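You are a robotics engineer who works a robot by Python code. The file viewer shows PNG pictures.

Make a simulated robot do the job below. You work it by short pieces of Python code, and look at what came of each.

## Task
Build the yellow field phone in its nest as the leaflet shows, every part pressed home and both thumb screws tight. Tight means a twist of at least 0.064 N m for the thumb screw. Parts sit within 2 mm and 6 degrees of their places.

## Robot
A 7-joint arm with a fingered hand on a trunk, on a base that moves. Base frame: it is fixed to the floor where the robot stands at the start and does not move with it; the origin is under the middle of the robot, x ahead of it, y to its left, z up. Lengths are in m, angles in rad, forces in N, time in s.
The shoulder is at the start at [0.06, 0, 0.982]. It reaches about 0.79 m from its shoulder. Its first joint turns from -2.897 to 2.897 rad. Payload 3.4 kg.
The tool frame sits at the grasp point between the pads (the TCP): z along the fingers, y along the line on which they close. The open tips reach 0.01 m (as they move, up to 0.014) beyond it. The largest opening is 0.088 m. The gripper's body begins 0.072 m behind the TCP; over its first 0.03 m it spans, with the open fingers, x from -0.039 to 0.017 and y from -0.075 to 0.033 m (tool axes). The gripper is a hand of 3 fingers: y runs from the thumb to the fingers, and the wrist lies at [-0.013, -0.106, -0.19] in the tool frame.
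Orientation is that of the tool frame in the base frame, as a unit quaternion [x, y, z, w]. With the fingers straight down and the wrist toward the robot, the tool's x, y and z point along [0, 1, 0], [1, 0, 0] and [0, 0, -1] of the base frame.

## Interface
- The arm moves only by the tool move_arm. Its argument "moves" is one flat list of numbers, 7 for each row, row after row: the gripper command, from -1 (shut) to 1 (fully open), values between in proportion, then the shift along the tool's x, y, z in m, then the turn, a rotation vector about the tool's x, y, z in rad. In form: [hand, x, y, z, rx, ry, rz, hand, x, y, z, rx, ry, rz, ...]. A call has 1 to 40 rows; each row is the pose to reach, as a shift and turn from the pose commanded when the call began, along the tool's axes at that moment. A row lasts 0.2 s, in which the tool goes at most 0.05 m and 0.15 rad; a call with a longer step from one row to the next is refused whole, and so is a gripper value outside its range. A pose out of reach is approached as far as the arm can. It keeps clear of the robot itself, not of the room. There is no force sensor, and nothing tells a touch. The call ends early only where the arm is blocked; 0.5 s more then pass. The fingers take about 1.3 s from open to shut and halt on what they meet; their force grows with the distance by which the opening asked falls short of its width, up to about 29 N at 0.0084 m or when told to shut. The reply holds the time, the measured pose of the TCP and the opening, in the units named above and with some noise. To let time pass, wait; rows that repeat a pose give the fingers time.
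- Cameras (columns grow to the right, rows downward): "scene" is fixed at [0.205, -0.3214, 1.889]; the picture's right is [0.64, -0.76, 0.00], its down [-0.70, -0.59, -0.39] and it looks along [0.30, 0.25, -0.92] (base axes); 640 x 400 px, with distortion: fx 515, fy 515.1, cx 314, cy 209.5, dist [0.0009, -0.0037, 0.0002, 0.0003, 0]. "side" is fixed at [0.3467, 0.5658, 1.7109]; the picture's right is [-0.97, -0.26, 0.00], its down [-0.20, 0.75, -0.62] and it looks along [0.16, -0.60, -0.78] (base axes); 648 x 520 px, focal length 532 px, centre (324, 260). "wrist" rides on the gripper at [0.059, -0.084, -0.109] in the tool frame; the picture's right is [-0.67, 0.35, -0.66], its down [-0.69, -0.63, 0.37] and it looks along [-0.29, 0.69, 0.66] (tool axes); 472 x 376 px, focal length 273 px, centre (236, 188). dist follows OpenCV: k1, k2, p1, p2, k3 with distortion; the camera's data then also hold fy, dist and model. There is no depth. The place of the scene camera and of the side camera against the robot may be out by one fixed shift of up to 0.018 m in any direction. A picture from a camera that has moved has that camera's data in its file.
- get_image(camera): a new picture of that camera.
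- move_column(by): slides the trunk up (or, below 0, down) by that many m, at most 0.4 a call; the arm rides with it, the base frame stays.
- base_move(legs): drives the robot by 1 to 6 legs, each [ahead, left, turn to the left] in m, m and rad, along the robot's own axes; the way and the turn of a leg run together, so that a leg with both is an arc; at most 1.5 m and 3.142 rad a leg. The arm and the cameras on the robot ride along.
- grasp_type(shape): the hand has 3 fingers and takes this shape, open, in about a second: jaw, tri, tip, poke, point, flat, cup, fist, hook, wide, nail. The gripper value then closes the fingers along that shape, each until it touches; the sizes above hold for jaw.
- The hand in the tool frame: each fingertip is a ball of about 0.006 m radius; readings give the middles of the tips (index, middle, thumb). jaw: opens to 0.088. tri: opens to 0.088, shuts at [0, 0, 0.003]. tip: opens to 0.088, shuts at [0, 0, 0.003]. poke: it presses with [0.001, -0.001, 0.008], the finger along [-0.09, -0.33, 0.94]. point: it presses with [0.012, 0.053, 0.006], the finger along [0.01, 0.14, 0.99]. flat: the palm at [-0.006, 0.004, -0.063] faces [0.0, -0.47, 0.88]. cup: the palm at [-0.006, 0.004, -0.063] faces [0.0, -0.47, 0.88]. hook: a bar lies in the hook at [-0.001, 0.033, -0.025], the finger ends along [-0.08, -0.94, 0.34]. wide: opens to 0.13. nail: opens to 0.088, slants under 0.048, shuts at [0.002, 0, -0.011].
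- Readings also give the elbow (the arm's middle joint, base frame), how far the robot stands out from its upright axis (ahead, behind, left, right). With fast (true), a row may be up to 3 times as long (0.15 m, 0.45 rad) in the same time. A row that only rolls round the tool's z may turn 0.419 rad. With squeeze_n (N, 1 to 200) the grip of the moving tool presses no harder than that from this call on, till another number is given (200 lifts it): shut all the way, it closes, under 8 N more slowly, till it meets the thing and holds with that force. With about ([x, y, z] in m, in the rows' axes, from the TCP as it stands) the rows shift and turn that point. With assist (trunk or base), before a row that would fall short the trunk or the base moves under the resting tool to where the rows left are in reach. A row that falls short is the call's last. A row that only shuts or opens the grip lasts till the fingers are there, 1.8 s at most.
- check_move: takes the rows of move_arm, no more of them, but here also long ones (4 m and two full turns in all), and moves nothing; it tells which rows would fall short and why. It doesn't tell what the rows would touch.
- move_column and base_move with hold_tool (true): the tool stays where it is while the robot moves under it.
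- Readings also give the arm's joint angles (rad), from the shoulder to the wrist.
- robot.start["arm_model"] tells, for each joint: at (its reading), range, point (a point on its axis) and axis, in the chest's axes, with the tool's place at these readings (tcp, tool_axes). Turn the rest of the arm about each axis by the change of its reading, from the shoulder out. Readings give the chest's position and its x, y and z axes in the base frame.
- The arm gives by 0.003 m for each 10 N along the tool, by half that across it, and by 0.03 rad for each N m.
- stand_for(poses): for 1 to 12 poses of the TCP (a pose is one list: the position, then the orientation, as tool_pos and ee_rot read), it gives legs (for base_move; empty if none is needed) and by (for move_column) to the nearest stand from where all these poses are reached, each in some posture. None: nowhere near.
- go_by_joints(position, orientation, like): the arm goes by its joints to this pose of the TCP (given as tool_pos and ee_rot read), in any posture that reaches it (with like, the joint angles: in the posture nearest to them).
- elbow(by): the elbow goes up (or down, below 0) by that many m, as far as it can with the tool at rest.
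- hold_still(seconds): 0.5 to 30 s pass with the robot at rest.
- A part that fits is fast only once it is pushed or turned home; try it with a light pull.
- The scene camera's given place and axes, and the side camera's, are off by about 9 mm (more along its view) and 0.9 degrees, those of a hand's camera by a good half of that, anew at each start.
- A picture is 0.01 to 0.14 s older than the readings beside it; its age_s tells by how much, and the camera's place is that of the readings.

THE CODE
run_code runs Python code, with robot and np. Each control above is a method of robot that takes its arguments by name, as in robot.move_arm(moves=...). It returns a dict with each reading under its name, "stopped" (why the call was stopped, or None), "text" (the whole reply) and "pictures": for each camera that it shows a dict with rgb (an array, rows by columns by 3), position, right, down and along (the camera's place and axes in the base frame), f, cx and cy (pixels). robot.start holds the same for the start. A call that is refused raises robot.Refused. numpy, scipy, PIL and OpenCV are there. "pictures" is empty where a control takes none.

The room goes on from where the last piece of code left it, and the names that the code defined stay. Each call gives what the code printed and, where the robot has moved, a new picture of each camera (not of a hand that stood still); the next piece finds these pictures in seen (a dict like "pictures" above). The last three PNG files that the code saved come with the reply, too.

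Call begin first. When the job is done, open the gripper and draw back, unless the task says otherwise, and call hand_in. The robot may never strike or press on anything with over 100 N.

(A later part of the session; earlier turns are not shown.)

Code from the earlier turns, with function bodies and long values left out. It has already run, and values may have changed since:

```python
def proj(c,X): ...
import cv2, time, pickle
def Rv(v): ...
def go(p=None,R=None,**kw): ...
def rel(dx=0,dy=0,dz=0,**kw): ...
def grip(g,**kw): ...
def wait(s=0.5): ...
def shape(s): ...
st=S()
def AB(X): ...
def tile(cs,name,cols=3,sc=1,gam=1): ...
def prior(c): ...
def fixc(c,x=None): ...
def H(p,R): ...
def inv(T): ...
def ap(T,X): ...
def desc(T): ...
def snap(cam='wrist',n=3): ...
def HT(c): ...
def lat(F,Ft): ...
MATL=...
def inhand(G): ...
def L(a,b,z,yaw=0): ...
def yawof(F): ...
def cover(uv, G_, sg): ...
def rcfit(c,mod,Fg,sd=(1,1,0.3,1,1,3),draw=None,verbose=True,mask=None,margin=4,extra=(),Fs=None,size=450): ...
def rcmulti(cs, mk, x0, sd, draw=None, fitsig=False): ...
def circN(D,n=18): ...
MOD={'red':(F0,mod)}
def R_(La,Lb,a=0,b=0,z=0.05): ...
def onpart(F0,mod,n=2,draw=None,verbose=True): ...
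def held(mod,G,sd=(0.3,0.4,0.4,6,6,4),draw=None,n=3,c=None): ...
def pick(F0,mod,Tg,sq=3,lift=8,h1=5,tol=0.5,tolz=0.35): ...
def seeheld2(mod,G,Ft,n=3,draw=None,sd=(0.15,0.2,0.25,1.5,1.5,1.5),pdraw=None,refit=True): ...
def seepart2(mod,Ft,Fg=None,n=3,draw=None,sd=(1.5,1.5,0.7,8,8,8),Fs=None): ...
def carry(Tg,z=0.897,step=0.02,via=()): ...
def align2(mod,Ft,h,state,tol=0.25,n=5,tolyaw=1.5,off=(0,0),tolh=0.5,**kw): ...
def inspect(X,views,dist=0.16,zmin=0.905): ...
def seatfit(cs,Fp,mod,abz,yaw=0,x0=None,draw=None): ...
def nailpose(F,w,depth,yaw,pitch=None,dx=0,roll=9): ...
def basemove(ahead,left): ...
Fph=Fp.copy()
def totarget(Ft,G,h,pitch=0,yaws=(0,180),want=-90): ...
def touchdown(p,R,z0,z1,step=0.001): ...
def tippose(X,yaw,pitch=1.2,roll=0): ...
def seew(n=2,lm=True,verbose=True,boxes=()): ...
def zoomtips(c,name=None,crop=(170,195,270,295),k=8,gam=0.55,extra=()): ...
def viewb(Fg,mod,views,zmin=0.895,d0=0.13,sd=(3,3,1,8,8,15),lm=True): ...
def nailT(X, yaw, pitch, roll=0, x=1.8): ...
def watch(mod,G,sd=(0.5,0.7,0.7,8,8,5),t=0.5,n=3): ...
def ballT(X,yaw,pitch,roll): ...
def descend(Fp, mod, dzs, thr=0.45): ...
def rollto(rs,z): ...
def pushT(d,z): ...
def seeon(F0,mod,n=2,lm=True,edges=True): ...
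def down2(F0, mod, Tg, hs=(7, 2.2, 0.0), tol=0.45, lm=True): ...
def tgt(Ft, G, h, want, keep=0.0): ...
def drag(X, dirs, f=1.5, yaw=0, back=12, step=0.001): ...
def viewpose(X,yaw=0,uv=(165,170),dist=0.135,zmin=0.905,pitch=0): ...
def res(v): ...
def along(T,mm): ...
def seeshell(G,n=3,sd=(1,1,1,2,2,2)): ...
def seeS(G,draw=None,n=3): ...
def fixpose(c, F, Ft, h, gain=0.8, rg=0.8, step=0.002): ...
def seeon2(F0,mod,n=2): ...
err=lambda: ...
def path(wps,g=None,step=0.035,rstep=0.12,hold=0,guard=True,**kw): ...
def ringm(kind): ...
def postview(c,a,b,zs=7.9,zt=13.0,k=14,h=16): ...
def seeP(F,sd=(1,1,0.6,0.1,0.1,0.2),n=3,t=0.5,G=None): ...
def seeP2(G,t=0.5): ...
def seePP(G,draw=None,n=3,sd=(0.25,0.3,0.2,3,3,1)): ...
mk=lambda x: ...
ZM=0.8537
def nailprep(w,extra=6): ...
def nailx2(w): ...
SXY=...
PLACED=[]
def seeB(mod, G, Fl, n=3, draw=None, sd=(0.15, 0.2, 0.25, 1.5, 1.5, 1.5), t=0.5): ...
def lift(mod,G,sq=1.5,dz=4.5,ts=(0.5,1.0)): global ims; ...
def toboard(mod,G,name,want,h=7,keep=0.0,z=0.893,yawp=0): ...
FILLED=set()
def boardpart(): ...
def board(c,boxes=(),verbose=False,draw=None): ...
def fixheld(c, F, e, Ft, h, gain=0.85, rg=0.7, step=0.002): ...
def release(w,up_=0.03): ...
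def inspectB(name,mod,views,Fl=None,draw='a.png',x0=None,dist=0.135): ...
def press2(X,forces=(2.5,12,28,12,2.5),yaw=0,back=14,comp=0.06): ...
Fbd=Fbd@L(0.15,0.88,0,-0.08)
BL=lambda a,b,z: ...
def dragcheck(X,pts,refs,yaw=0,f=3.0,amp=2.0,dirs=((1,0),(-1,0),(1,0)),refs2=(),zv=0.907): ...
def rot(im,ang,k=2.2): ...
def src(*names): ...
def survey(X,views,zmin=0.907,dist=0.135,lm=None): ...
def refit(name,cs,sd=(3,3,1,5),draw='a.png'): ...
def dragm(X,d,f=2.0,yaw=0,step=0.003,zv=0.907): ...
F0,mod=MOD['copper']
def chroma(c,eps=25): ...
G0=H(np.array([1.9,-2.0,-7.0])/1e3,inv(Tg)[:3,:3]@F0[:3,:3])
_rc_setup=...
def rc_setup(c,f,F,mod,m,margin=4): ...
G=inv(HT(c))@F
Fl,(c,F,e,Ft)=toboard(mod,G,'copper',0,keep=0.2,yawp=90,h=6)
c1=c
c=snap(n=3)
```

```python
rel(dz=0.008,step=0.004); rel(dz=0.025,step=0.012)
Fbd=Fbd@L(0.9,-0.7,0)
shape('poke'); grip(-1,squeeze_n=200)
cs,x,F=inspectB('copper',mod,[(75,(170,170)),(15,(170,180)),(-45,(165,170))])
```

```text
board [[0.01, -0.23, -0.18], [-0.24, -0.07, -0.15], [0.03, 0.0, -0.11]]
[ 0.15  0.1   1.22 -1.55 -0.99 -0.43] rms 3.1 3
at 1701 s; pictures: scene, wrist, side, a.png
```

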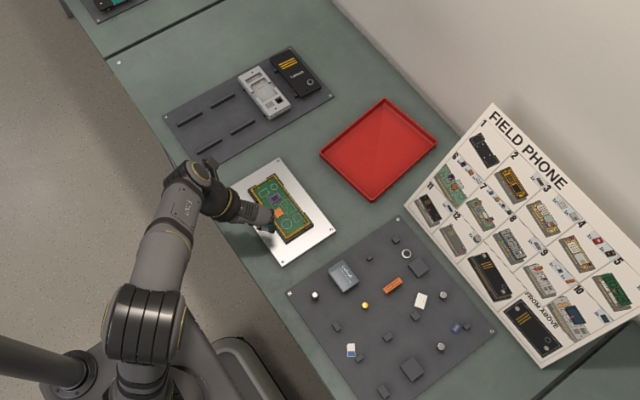

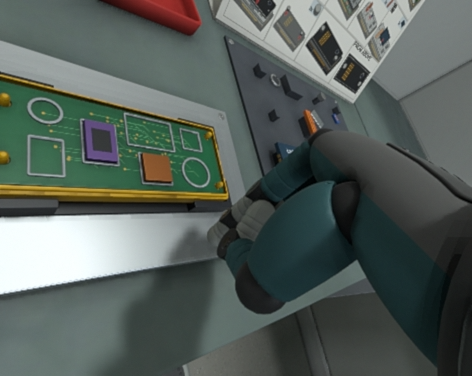

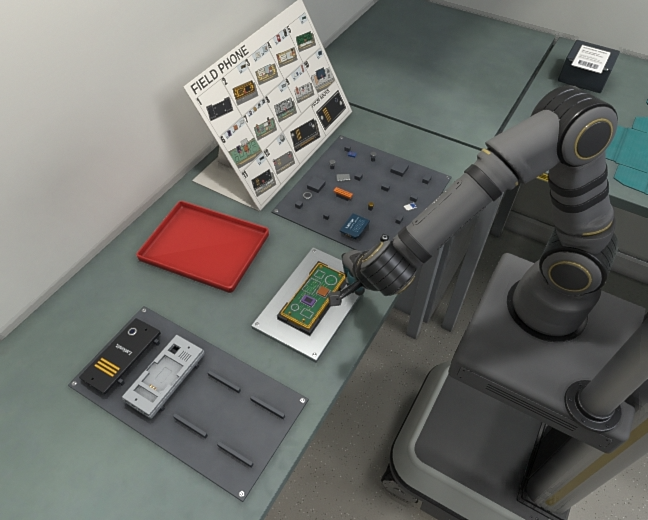

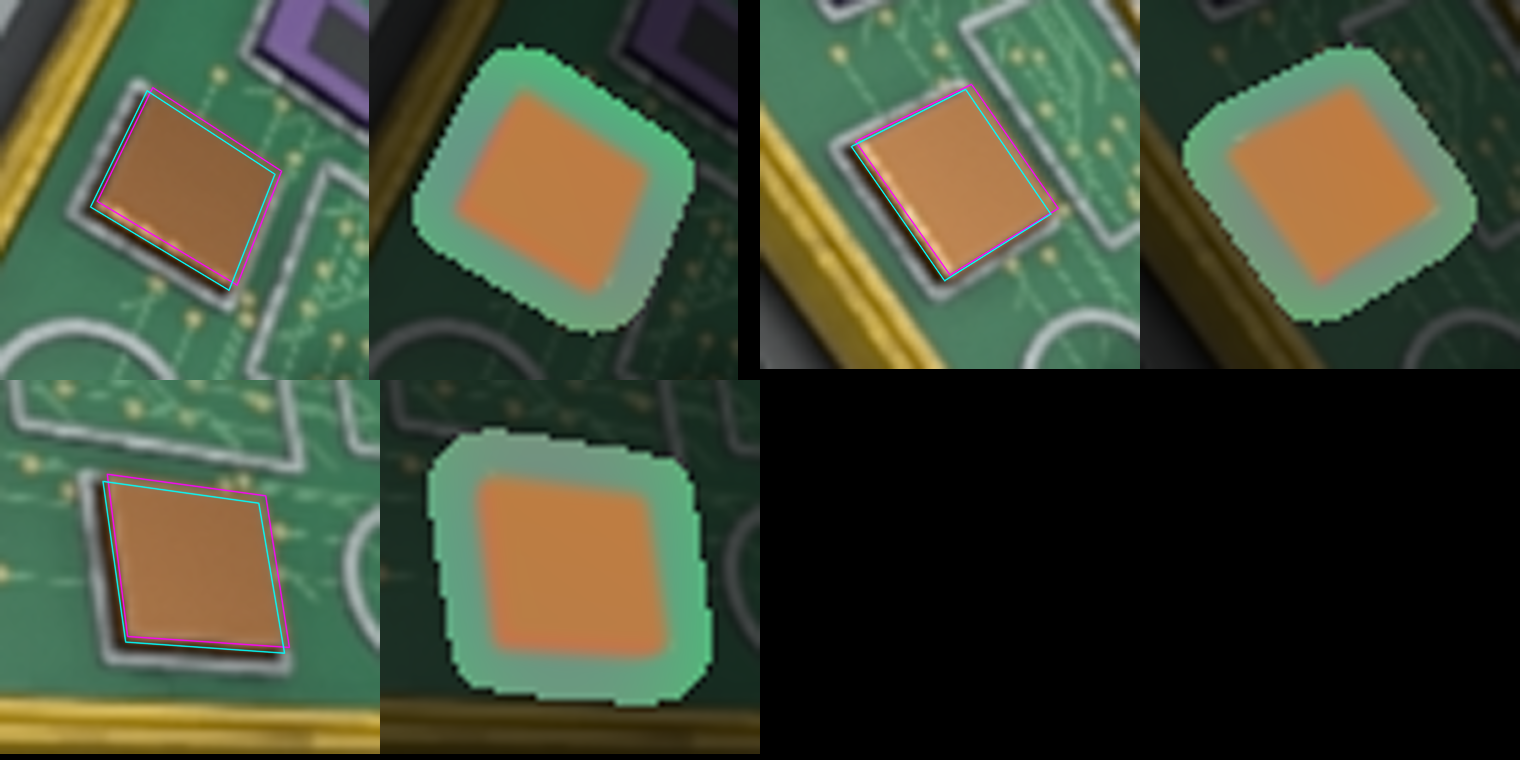

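```python
out=press2(BL(-13,-12,4.1),forces=(2.5,12,28,12,2.5))
cs,x,F=inspectB('copper',mod,[(15,(170,180)),(-45,(165,170)),(75,(170,170))],draw=None)
```

```text
tip [-12.61 -12.17  13.57] force 4.1 [ 1.9 -1.7  2.5]
  tip [-12.64 -11.96  13.28] force 12.6 [ 1.9 -1.7  2.5]
  tip [-13.05 -11.8   13.27] force 28.5 [ 1.9 -1.7  2.5]
  tip [-13.29 -11.54  13.9 ] force 14.7 [1.5 0.7 1.7]
  tip [-12.53 -11.61  14.39] force 6.8 [0.8 3.4 2.8]
  board [[-0.14, -0.14, 0.07], [0.21, 0.02, 0.12], [0.14, -0.32, 0.05]]
[-0.14  0.06  1.4  -1.41 -0.49 -0.29] rms 3.1 3
at 1723 s; pictures: scene, wrist, side
```

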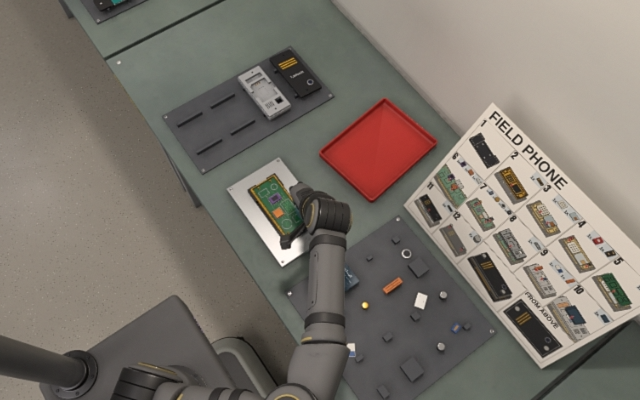

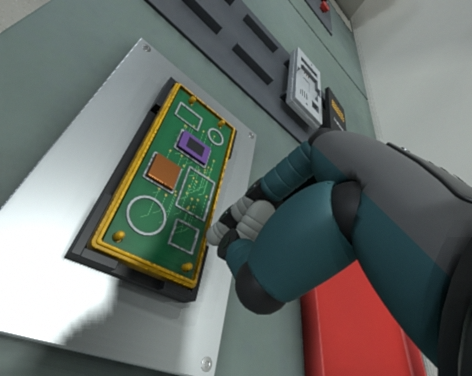

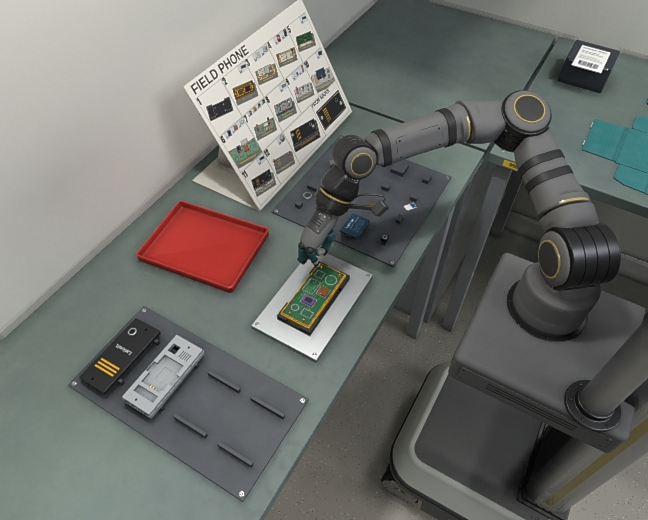

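```python
def dchk(name,La,Lb,t,refs,yaw=0,dirs=((1,0),(-1,0),(1,0))):
    a,b=SXY[name]
    pts=[BL(a+sa*La/2,b+sb*Lb/2,t) for sa,sb in ((1,1),(1,-1),(-1,-1),(-1,1))]
    return dragcheck(BL(a,b,t),pts,[BL(*r) for r in refs],yaw=yaw,dirs=dirs)
sh=dchk('copper',18,18,4.1,[(-7,15,4.2),(7,15,4.2),(2,3.5,1.75),(2,-28,1.75)])
```

```text
tip [-10.77 -12.45  13.43] force 4.1
  tip [-14.03 -12.34  14.13] force 6.4
  part [-1.54 -0.02] ref [-1.62  0.07] ref2 
  tip [-10.62 -12.57  12.29] force 0.3
  part [0.02 0.25] ref [0.01 0.22] ref2
at 1755 s; pictures: scene, wrist, side
```

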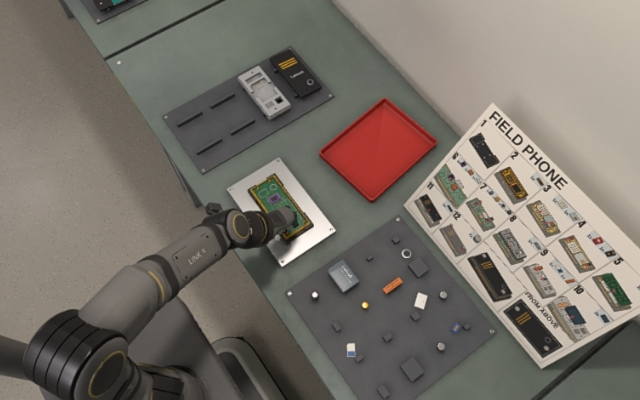

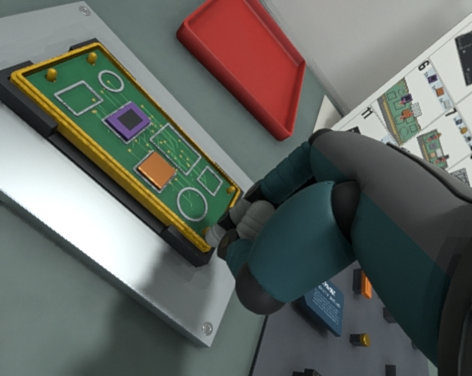

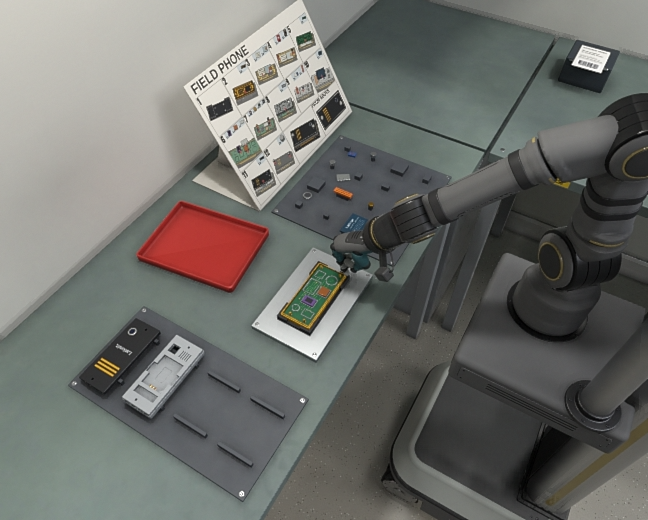

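```python
FILLED.add('copper'); PLACED.append((-13,-12,18,18,4.1))
c=sh[-1]; Fs_=Fbd; Fbd=Fbd@L(-1.0,0.2,0); board(c); print(lat(c['Fbd'],Fbd),c['nlm'],lat(c['Fph'],Fph)); Fbd=c['Fbd']; print(desc(Fbd))
go(np.r_[st.p[:2],0.92]); shape('nail'); nailprep(20)
F0,mod=MOD['shield']
cs=survey(F0[:3,3],[(0,(165,170)),(-100,(165,170)),(-56,(165,170))])
F0=refit('shield',cs,sd=(3,3,0.5,5),draw='c.png'); MOD['shield']=(F0,mod)
tile(cs,'b.png',cols=3); print(np.round(st.last['joint angles'],2))
```

```text
[-0.5397 -0.2668  0.0227 -0.0011 -0.003   0.1233] (487, 0.17) [-0.2095 -0.3301 -0.0113  0.0002 -0.0002  0.0602]
abz [480.91 139.24 878.22] yaw -0.29 tilt(about b,a) -0.00 -0.00
  hand abz [ 556.59 -236.34  907.83] vs cmd [-1.96 -0.14 -0.58] vs read [-0.4 -0.1  0.1] rot [ 0.04 -0.03 -0.  ] speaker shield antenna
  hand abz [ 562.01 -141.62  908.28] vs cmd [-1.16 -0.34 -0.13] vs read [-0.   0.4  1. ] rot [ 0.22 -0.02  0.14] shield antenna
  hand abz [ 537.97 -181.45  907.9 ] vs cmd [-1.42 -0.24 -0.51] vs read [-0.1 -0.4 -0.4] rot [-0.1   0.07  0.19] shield antenna ms1 ms3
[-0.25 -0.09  0.35 -0.02] rms 2.4 3
abz [ 600.47 -190.52  857.94] yaw -56.12 tilt(about b,a) 0.00 0.00
[-0.35  0.32 -0.48  1.91 -0.62  0.61  1.35]
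at 1770 s; pictures: scene, wrist, side, b.png
```

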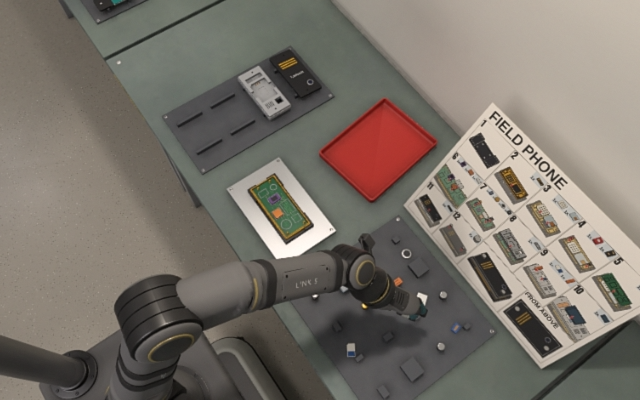

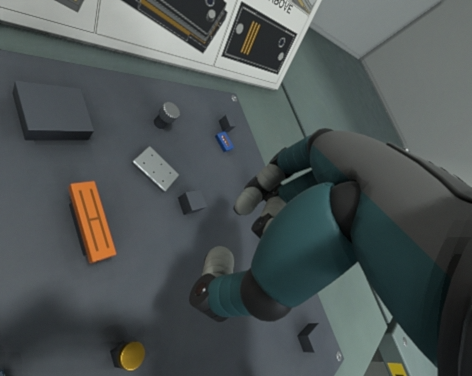

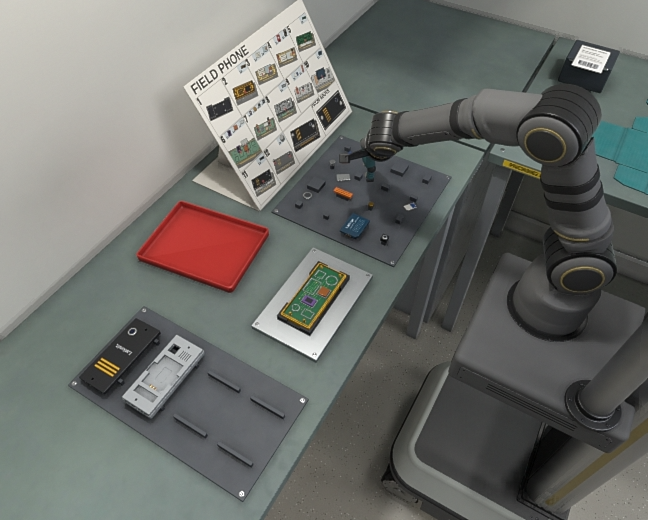

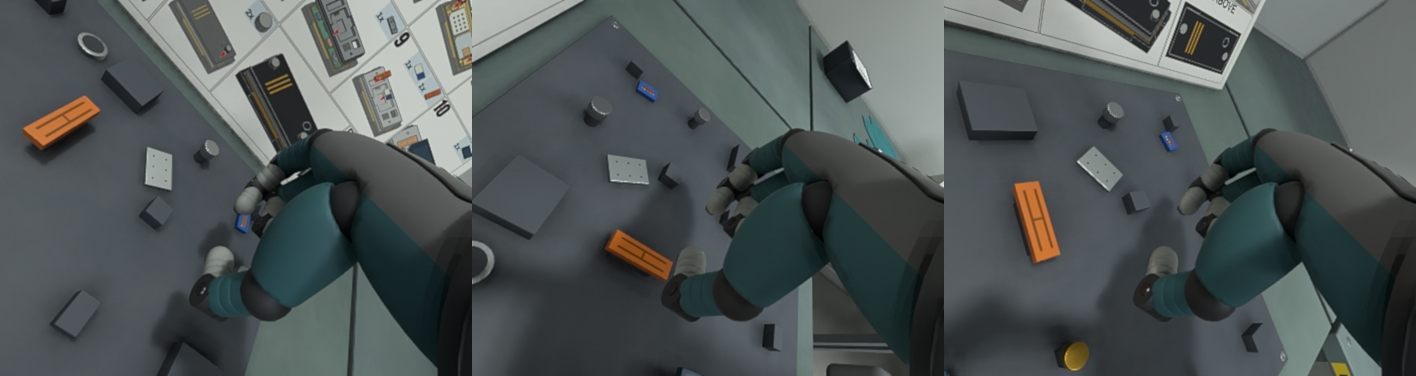

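```python
w=20; yaw=yawof(F0)
Tg=nailT(np.r_[F0[:2,3],ZM],yaw,2.5,x=nailx2(w))
go(np.r_[Tg[:2,3],0.90],Tg[:3,:3])
c,G,F=down2(F0,mod,Tg,hs=(20,8,2.2,0))
MATL.remove('shield')
zoomtips(c,'a.png',crop=(170,165,290,305),k=6,extra=[(F,mod)])
```

```text
cmdz 870.2 z-cmd -0.5 read-cmd -1.1 in hand xyz [ 3.    0.25 11.75] tilt about y 0.0 about x 2.5 [[-0.2, 19.5, -9.9], [0.5, -20.2, -11.3]] [2061.    3.]
  cmdz 858.2 z-cmd -0.5 read-cmd 0.3 in hand xyz [ 2.9  -1.44 -0.36] tilt about y 0.1 about x 2.5 [[-0.2, 19.5, -9.9], [0.5, -20.2, -11.3]] [2146.     3.2]
  cmdz 858.2 z-cmd -0.5 read-cmd -0.4 in hand xyz [ 2.24 -0.35 -0.39] tilt about y 0.0 about x 2.5 [[-0.2, 19.5, -9.9], [0.5, -20.2, -11.3]] [2187.     3.1]
  cmdz 852.4 z-cmd -0.0 read-cmd -0.6 in hand xyz [ 1.33  0.23 -5.61] tilt about y 0.1 about x 2.5 [[-0.2, 19.5, -9.9], [0.5, -20.2, -11.3]] [2118.     3.2]
  cmdz 852.4 z-cmd -1.2 read-cmd -0.7 in hand xyz [ 2.41 -1.19 -6.8 ] tilt about y 0.0 about x 2.5 [[-0.2, 19.5, -9.9], [0.5, -20.2, -11.3]] [2227.     3.2]
  cmdz 852.4 z-cmd 0.0 read-cmd -0.1 in hand xyz [ 2.01 -0.41 -5.6 ] tilt about y 0.1 about x 2.5 [[-0.2, 19.5, -9.9], [0.5, -20.2, -11.3]] [2177.     3.2]
fitobj: nothing seen
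  cmdz 850.2 z-cmd 0.5 read-cmd 1.1 in hand xyz [ 2.75 -0.29 -7.33] tilt about y -0.1 about x 2.4 [[-0.2, 19.5, -9.9], [2.4, -19.9, -12.2]] [2198.     3.2]
  err tool xy [-0.54 -0.05]
at 1780 s; pictures: scene, wrist, side, a.png
```

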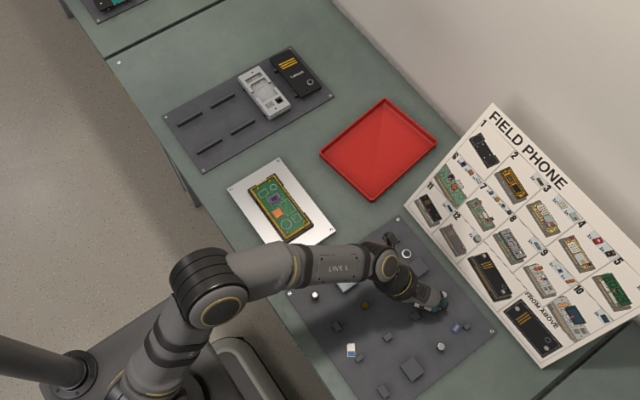

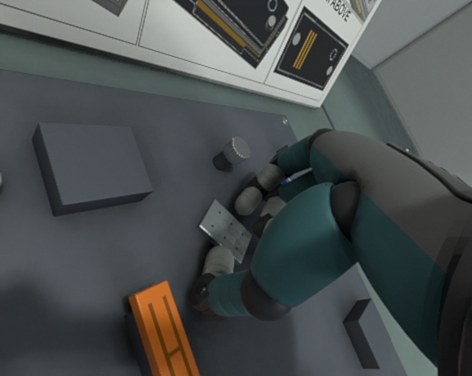

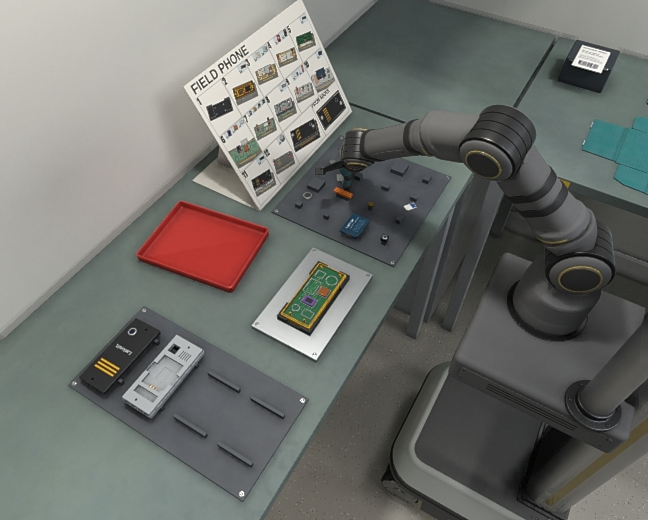

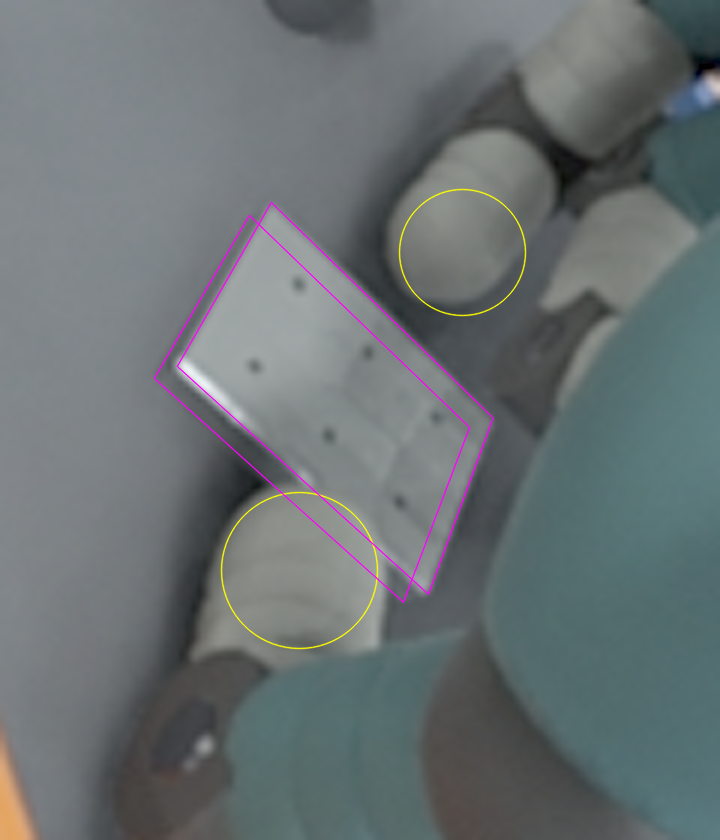

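```python
from scipy.optimize import least_squares
def unproj(c,uv,F,z=0):
    f=fixc(c); r=least_squares(lambda x:(proj(f,ap(F,np.array([[x[0],x[1],z]])/1e3)).ravel()[:2]-np.array(uv)),[0,0]); return r.x
D=np.array([unproj(c,(170+x/6-0.5,165+y/6-0.5),F) for x,y in [(299,285),(367,353),(435,418),(255,366),(328,435),(399,502)]]); print(D.round(2))
dx,dy=np.abs(D[:,0]).mean(),np.abs(D[[0,2,3,5],1]).mean()
mod['marks']=[(circN(1.3,8)+[sx*dx,sy*dy],0.05) for sx in (1,-1) for sy in (-1,0,1)]
F=rcfit(c,mod,F,sd=(1,1,0.1,0.04,0.04,2),verbose=True); G=inv(HT(c))@F
c,G=lift(mod,G,ts=(0.5,))
```

```text
[[ 5.29  9.36]
 [ 5.03  0.43]
 [ 5.04 -8.68]
 [-4.7   9.46]
 [-4.82  0.52]
 [-4.92 -8.49]]
  rc abz [ 601.19 -191.37  857.98] yaw -55.89 tilt(about b,a) -0.00 -0.01 px 2198 rms 3.2
  t 1781.4 in hand xyz [ 3.1  -0.59 -7.21] tilt about y -0.8 about x 1.8 gap 0.0155 [[1.5, 13.3, -11.4], [2.7, -16.2, -11.8]] [1846.     3.3]
  t 1782.9 in hand xyz [ 3.04 -1.1  -6.88] tilt about y -7.6 about x 9.0 gap 0.0144 [[2.7, 12.3, -10.1], [1.4, -16.4, -11.0]] [1799.     3.8]
at 1783 s; pictures: scene, wrist, side, c.png
```

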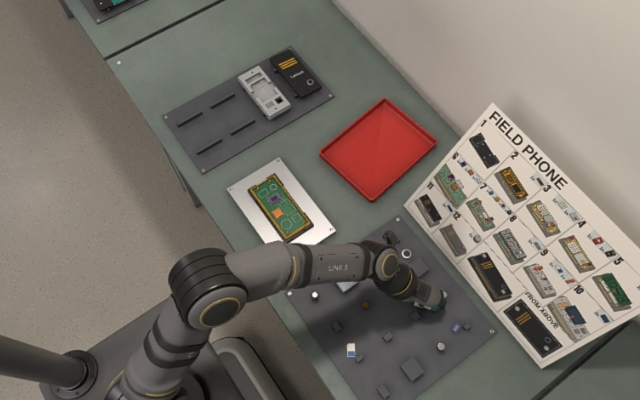

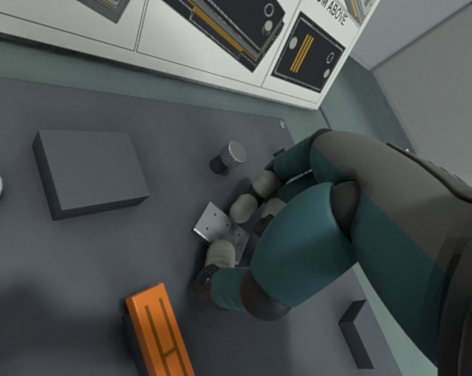

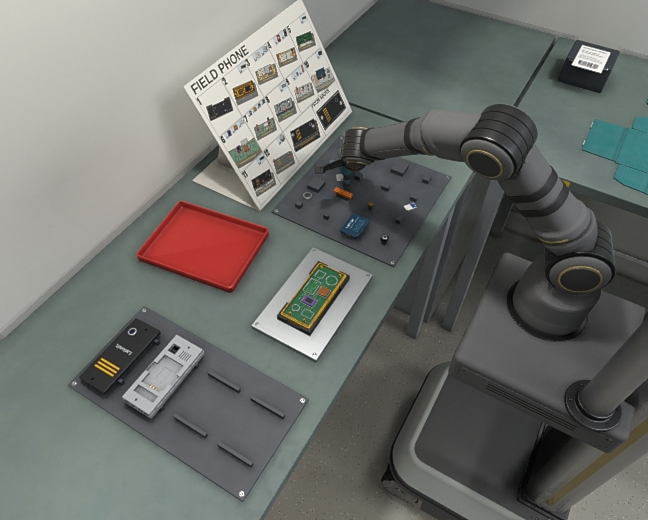

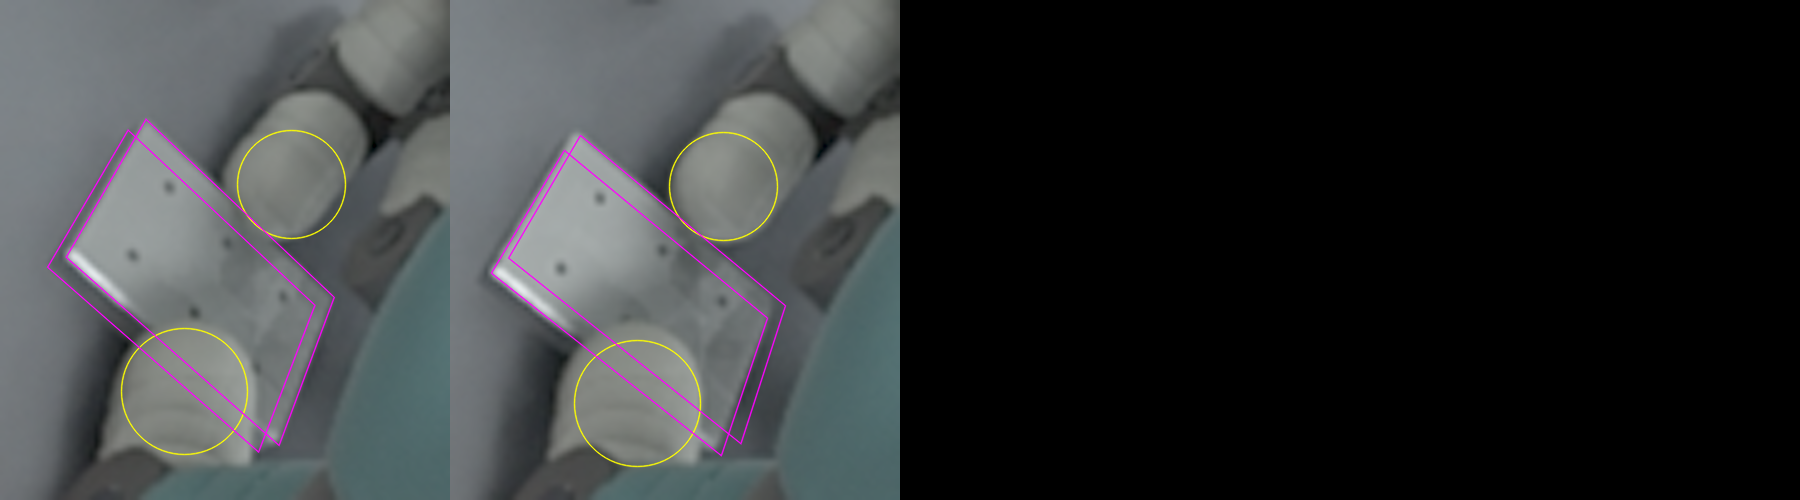

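```python
import scipy.ndimage as ndi
DOTS=np.array([[sx*5.0,sy*9.0,0] for sx in (1,-1) for sy in (-1,0,1)])/1e3
def dotfit(c,Fg,sd,P=DOTS,srch=4,verbose=True):
    f=fixc(c); im=np.log(c['rgb'].mean(2)+8); dg=ndi.gaussian_filter(im,0.8)-ndi.gaussian_filter(im,2.0); mk_=cv2.erode(c['mask'].astype(np.uint8),np.ones((3,3),np.uint8))
    R_=HT(c)[:3,:3]; pose=lambda x:H(Fg[:3,3]+R_@x[:3]/1e3,Rv(R_@np.radians(x[3:]))@Fg[:3,:3])
    x=np.zeros(6)
    for s in (srch,2):
        obs=[]
        for X,uv in zip(P,proj(f,ap(pose(x),P))[:,:2]):
            u,v=np.round(uv).astype(int); w_=dg[v-s:v+s+1,u-s:u+s+1].copy(); w_[c['mask'][v-s:v+s+1,u-s:u+s+1]==MASKV]=0; j,i=np.unravel_index(w_.argmin(),w_.shape); u,v=u-s+i,v-s+j
            if w_.min()>-0.03 or dg[v,u]>dg[v-1:v+2,u-1:u+2].min(): continue
            du=0.5*(dg[v,u-1]-dg[v,u+1])/(dg[v,u-1]-2*dg[v,u]+dg[v,u+1]); dv=0.5*(dg[v-1,u]-dg[v+1,u])/(dg[v-1,u]-2*dg[v,u]+dg[v+1,u]); obs.append((X,(u+du,v+dv)))
        if not obs: print('no dots'); return Fg
        XX=np.array([o[0] for o in obs]); UV=np.array([o[1] for o in obs])
        r=least_squares(lambda x:np.r_[((proj(f,ap(pose(x),XX))[:,:2]-UV)/0.2).ravel(),x/np.array(sd)],x,loss='soft_l1'); x=r.x
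    st.fq=(len(obs),np.sqrt((r.fun[:-6]**2).mean())*0.2)
    if verbose: print('  dots',st.fq)
    return pose(x)
MASKV=c['mask'][300,400]; print(MASKV,c['mask'][100,100])
F=dotfit(c,HT(c)@G,(0.6,0.8,0.4,8,8,5)); G=inv(HT(c))@F; print(inhand(G))
zoomtips(c,'a.png',crop=(180,180,280,280),k=7,extra=[(F,mod)])
```

```text
1 0
  dots (5, np.float64(0.3721505841603944))
in hand xyz [ 4.07 -1.47 -5.72] tilt about y -4.0 about x 0.6
at 1783 s; pictures: a.png
```

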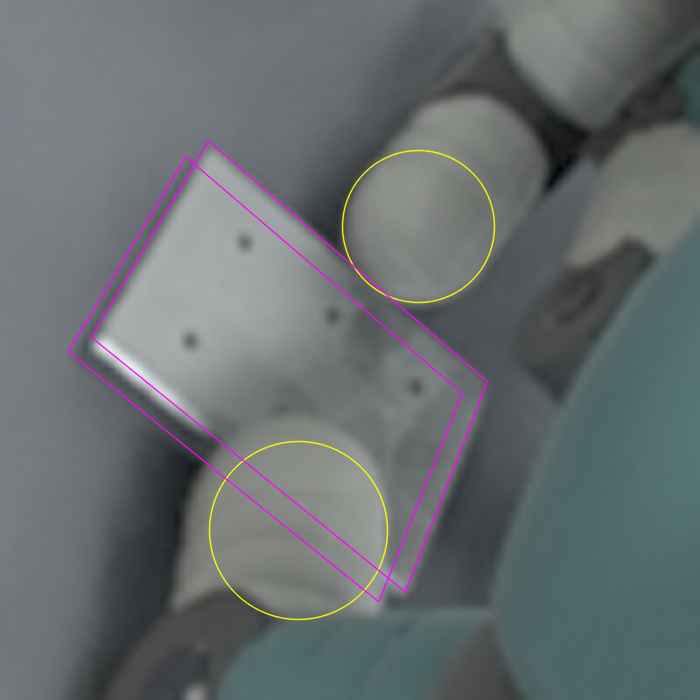

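```python
def seeB(mod,G,Fl,n=3,draw=None,sd=(0.15,0.2,0.25,1.5,1.5,1.5),t=0.5):
    wait(t); c=snap(n=n); La,Lb=np.ptp(mod['poly'],axis=0); th=mod['t']
    Ft=board(c,boxes=[(HT(c)@G,La,Lb,-th,0)])@Fl
    if 'dots' in mod: F=dotfit(c,HT(c)@G,sd,P=mod['dots'],verbose=False)
    else: F=rcfit(c,mod,HT(c)@G,sd=sd,verbose=False,margin=2)
    if draw: zoomtips(c,draw,crop=(180,180,280,285),k=7,extra=[(F,mod),(Ft,dict(mod,t=0.01))])
    e=lat(F,Ft); e[:2]=(inv(Ft)@F@np.array([0,0,-th/2e3,1]))[:2]*1e3; G2=inv(HT(c))@F
    print('  t',st.last['time_s'],'ab h',e[:3].round(2),'tilt',e[3:5].round(1),'yaw',e[5].round(1),'|',(G2[:3,3]*1e3).round(2),np.round(st.fq,1),'gap',st.last['finger_gap'],'| h-cmd',(AB(c['P']-c['cp'])*1000).round(1),'h-read',(AB(c['P']-prior(c)[0])*1000).round(1),'board',lat(c['Fbd'],Fbd)[[0,1,5]].round(2),c['nlm'])
    return c,F,e,Ft
mod['dots']=DOTS+np.array([0.05,0.2,0])/1e3; mod['t']=4.0
F=dotfit(c,HT(c)@G,(0.3,0.3,0.3,8,8,5),P=mod['dots']); G=inv(HT(c))@F; print(inhand(G))
Fl,(c,F,e,Ft)=toboard(mod,G,'shield',0,keep=0.2,h=6.5)
```

```text
dots (5, np.float64(0.3733969090445171))
in hand xyz [ 3.86 -1.49 -5.68] tilt about y -3.9 about x 0.3
[-0.92  0.27  3.14] [495.1751 123.5555 882.8465]
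  t 1790.1 ab h [-2.4  -1.08  6.42] tilt [-3.9  0.7] yaw 0.2 | [ 3.93 -1.48 -5.52] [5.  0.3] gap 0.0144 | h-cmd [-2.4 -1.   0. ] h-read [-0.8 -0.7 -0.2] board [ 0.1   0.06 -0.23] (338, 0.38)
at 1790 s; pictures: scene, wrist, side, a.png
```

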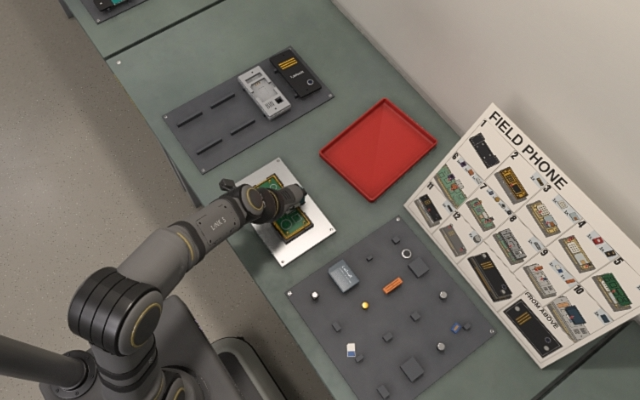

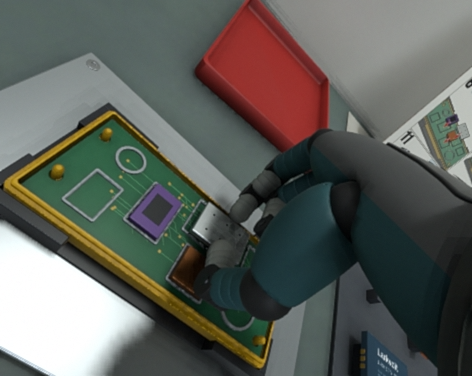

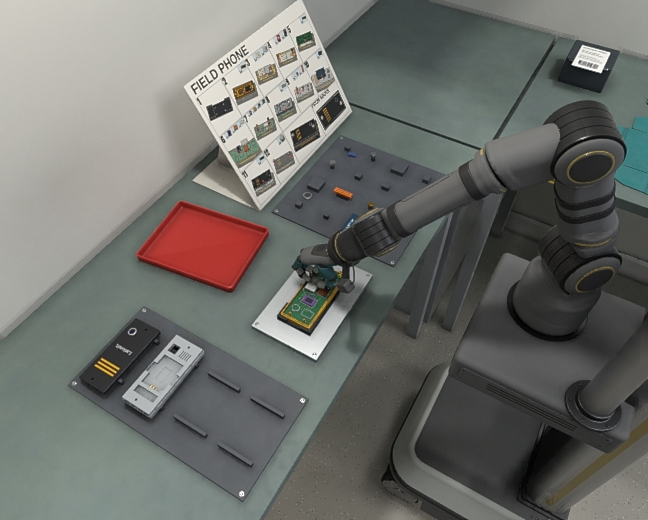

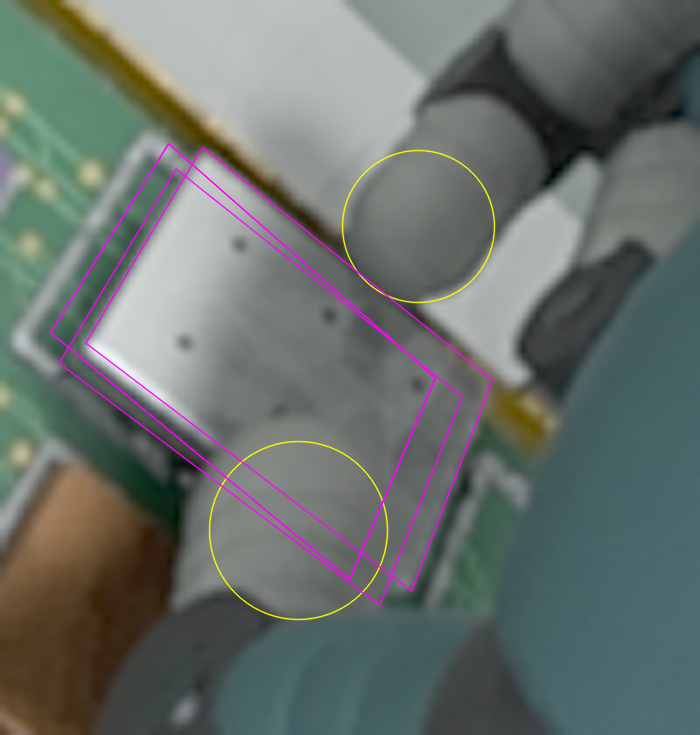

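```python
for h in (3.8,2.9):
    fixheld(c,F,e,Ft,h,gain=0.95,rg=0.5); c,F,e,Ft=seeB(mod,inv(HT(c))@F,Fl,draw='a.png',sd=(0.2,0.2,0.25,3,2,2))
    if st.last['finger_gap']<0.013: break
if st.last['finger_gap']>0.013 and np.abs(e[:2]).max()>0.45:
    fixheld(c,F,e,Ft,2.7,gain=0.8,rg=0.0); c,F,e,Ft=seeB(mod,inv(HT(c))@F,Fl,draw='a.png',sd=(0.2,0.2,0.25,3,2,2))
```

```text
t 1791.5 ab h [-0.15 -0.24  3.87] tilt [-2.3 -0.4] yaw 0.1 | [ 3.96 -1.46 -5.45] [5.  0.3] gap 0.0144 | h-cmd [-2.4 -1.2  0.2] h-read [-1.2 -0.4 -0.4] board [ 0.17  0.11 -0.27] (330, 0.41)
  t 1792.6 ab h [0.29 0.15 2.59] tilt [-1.2  0.5] yaw 0.2 | [ 3.95 -1.43 -5.45] [5.  0.3] gap 0.0144 | h-cmd [-2.  -1.1 -0.2] h-read [-0.  -0.3 -0.1] board [ 0.2   0.02 -0.26] (327, 0.45)
at 1793 s; pictures: scene, wrist, side, a.png
```

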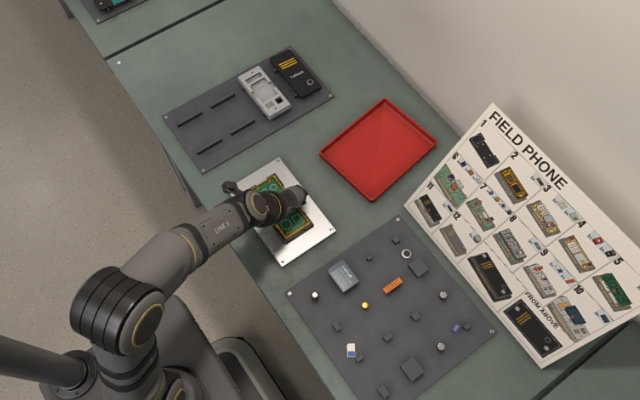

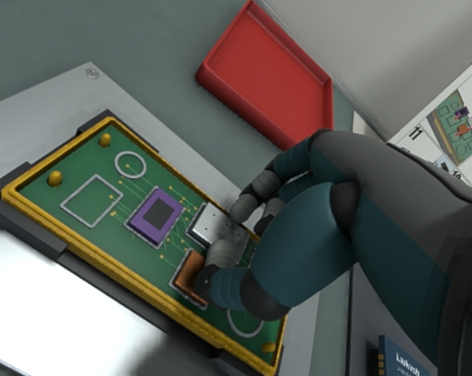

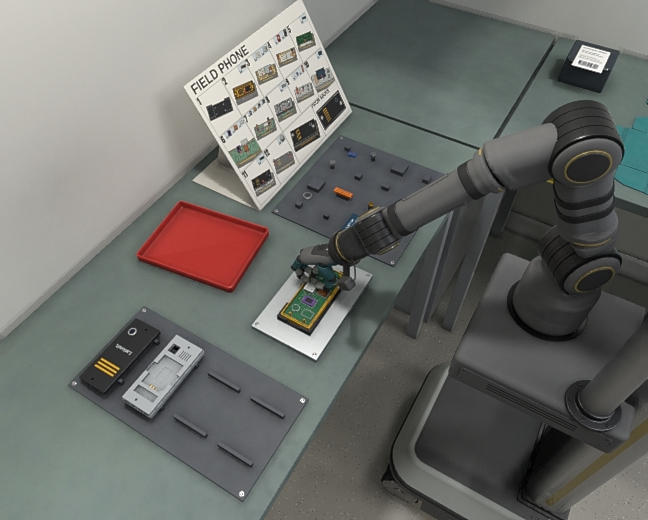

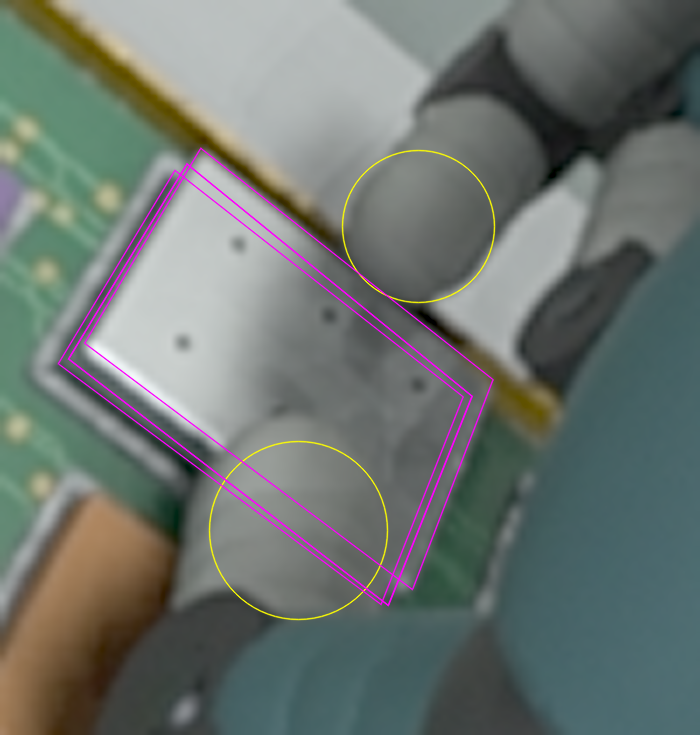

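```python
release(20)
shape('poke'); grip(-1,squeeze_n=200)
cs,x,F=inspectB('shield',mod,[(75,(170,170)),(15,(170,180)),(-45,(165,170))])
```

```text
board [[0.32, -0.27, -0.02], [0.09, 0.22, -0.09], [0.23, -0.13, 0.05]]
[ 0.32 -0.14 -0.17  0.31 -0.86  0.23] rms 3.7 3
at 1808 s; pictures: scene, wrist, side, a.png
```

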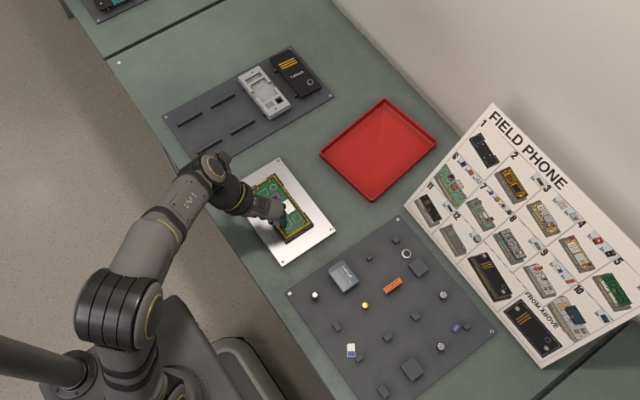

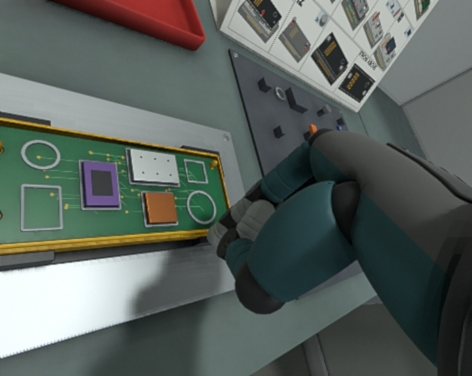

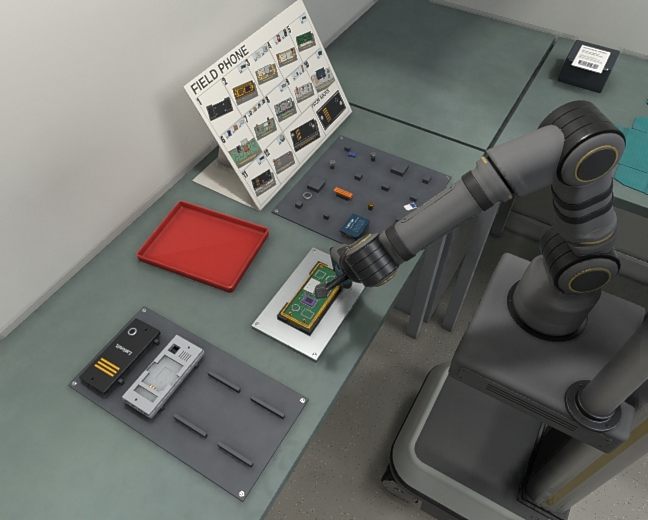

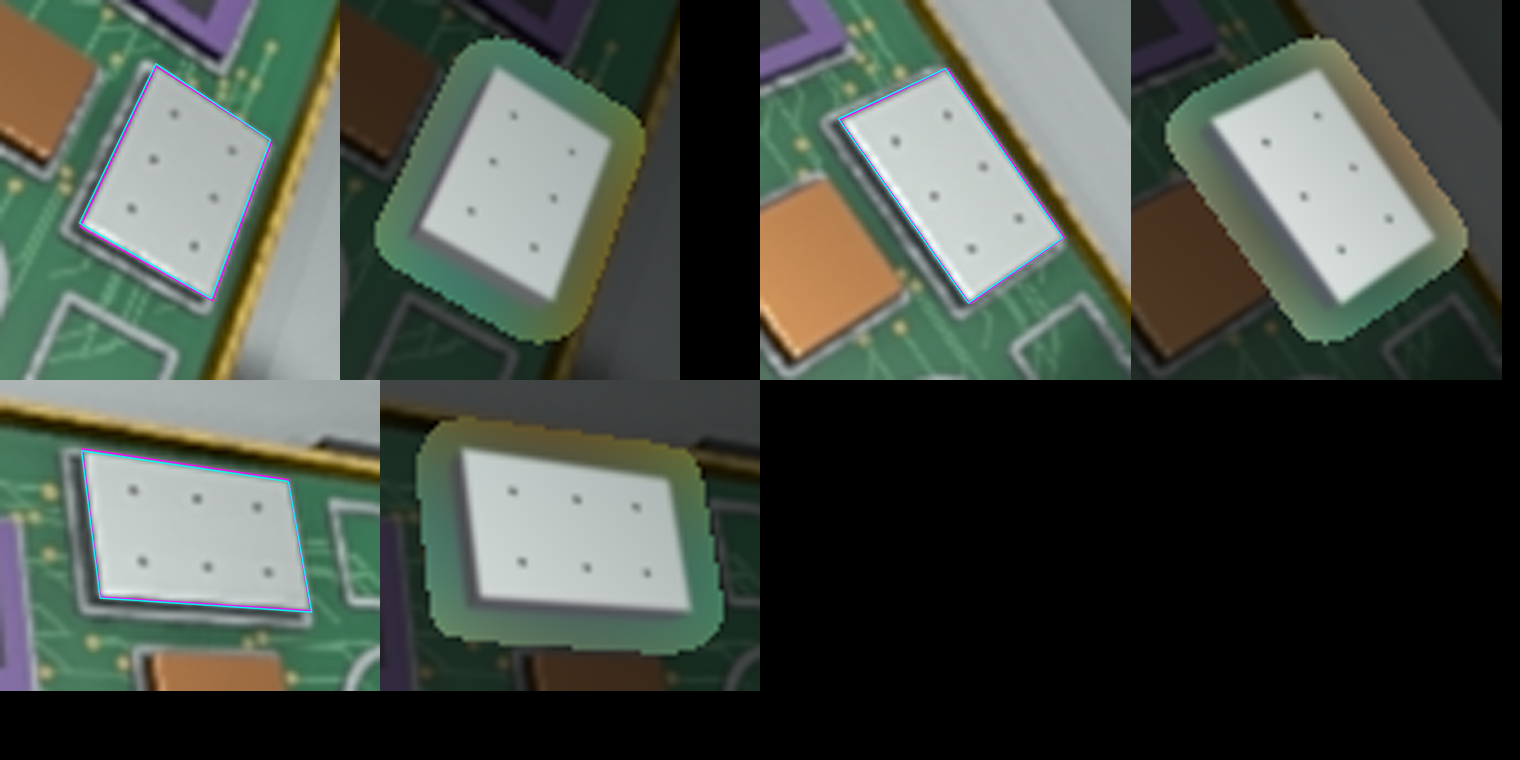

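```python
Fbd=Fbd@L(0.2,-0.05,0)
out=press2(BL(12.9,-12,4.0),forces=(2.5,12,28,12))
FILLED.add('shield'); PLACED.append((12.9,-12,20,30,4.0))
a,b=SXY['shield']
sh=dragcheck(BL(a,b,4.0),[BL(a+5*sx,b+9*sy,4.0) for sx in (1,-1) for sy in (-1,0,1)],[BL(*r) for r in [(-7,15,4.2),(7,15,4.2),(-4,-3,4.1),(-4,-21,4.1)]],dirs=((0,1),(0,-1),(0,1)))
```

```text
tip [ 12.25 -12.45  13.89] force 5.4 [ 1.7 -0.4  3.6]
  tip [ 12.3  -12.43  13.54] force 13.7 [2.1 0.3 2.2]
  tip [ 12.5  -12.3   13.12] force 28.3 [2.1 0.3 2.2]
  tip [ 11.45 -12.44  13.53] force 13.7 [1.4 1.  3.7]
  tip [ 11.22 -10.83  13.81] force 5.6
  tip [ 12.08 -13.48  13.7 ] force 5.2
  part [ 0.29 -1.63] ref [ 0.24 -1.56] ref2 
  tip [ 12.72 -10.92  13.85] force 5.7
  part [0.   1.54] ref [0.06 1.43] ref2
at 1848 s; pictures: scene, wrist, side
```

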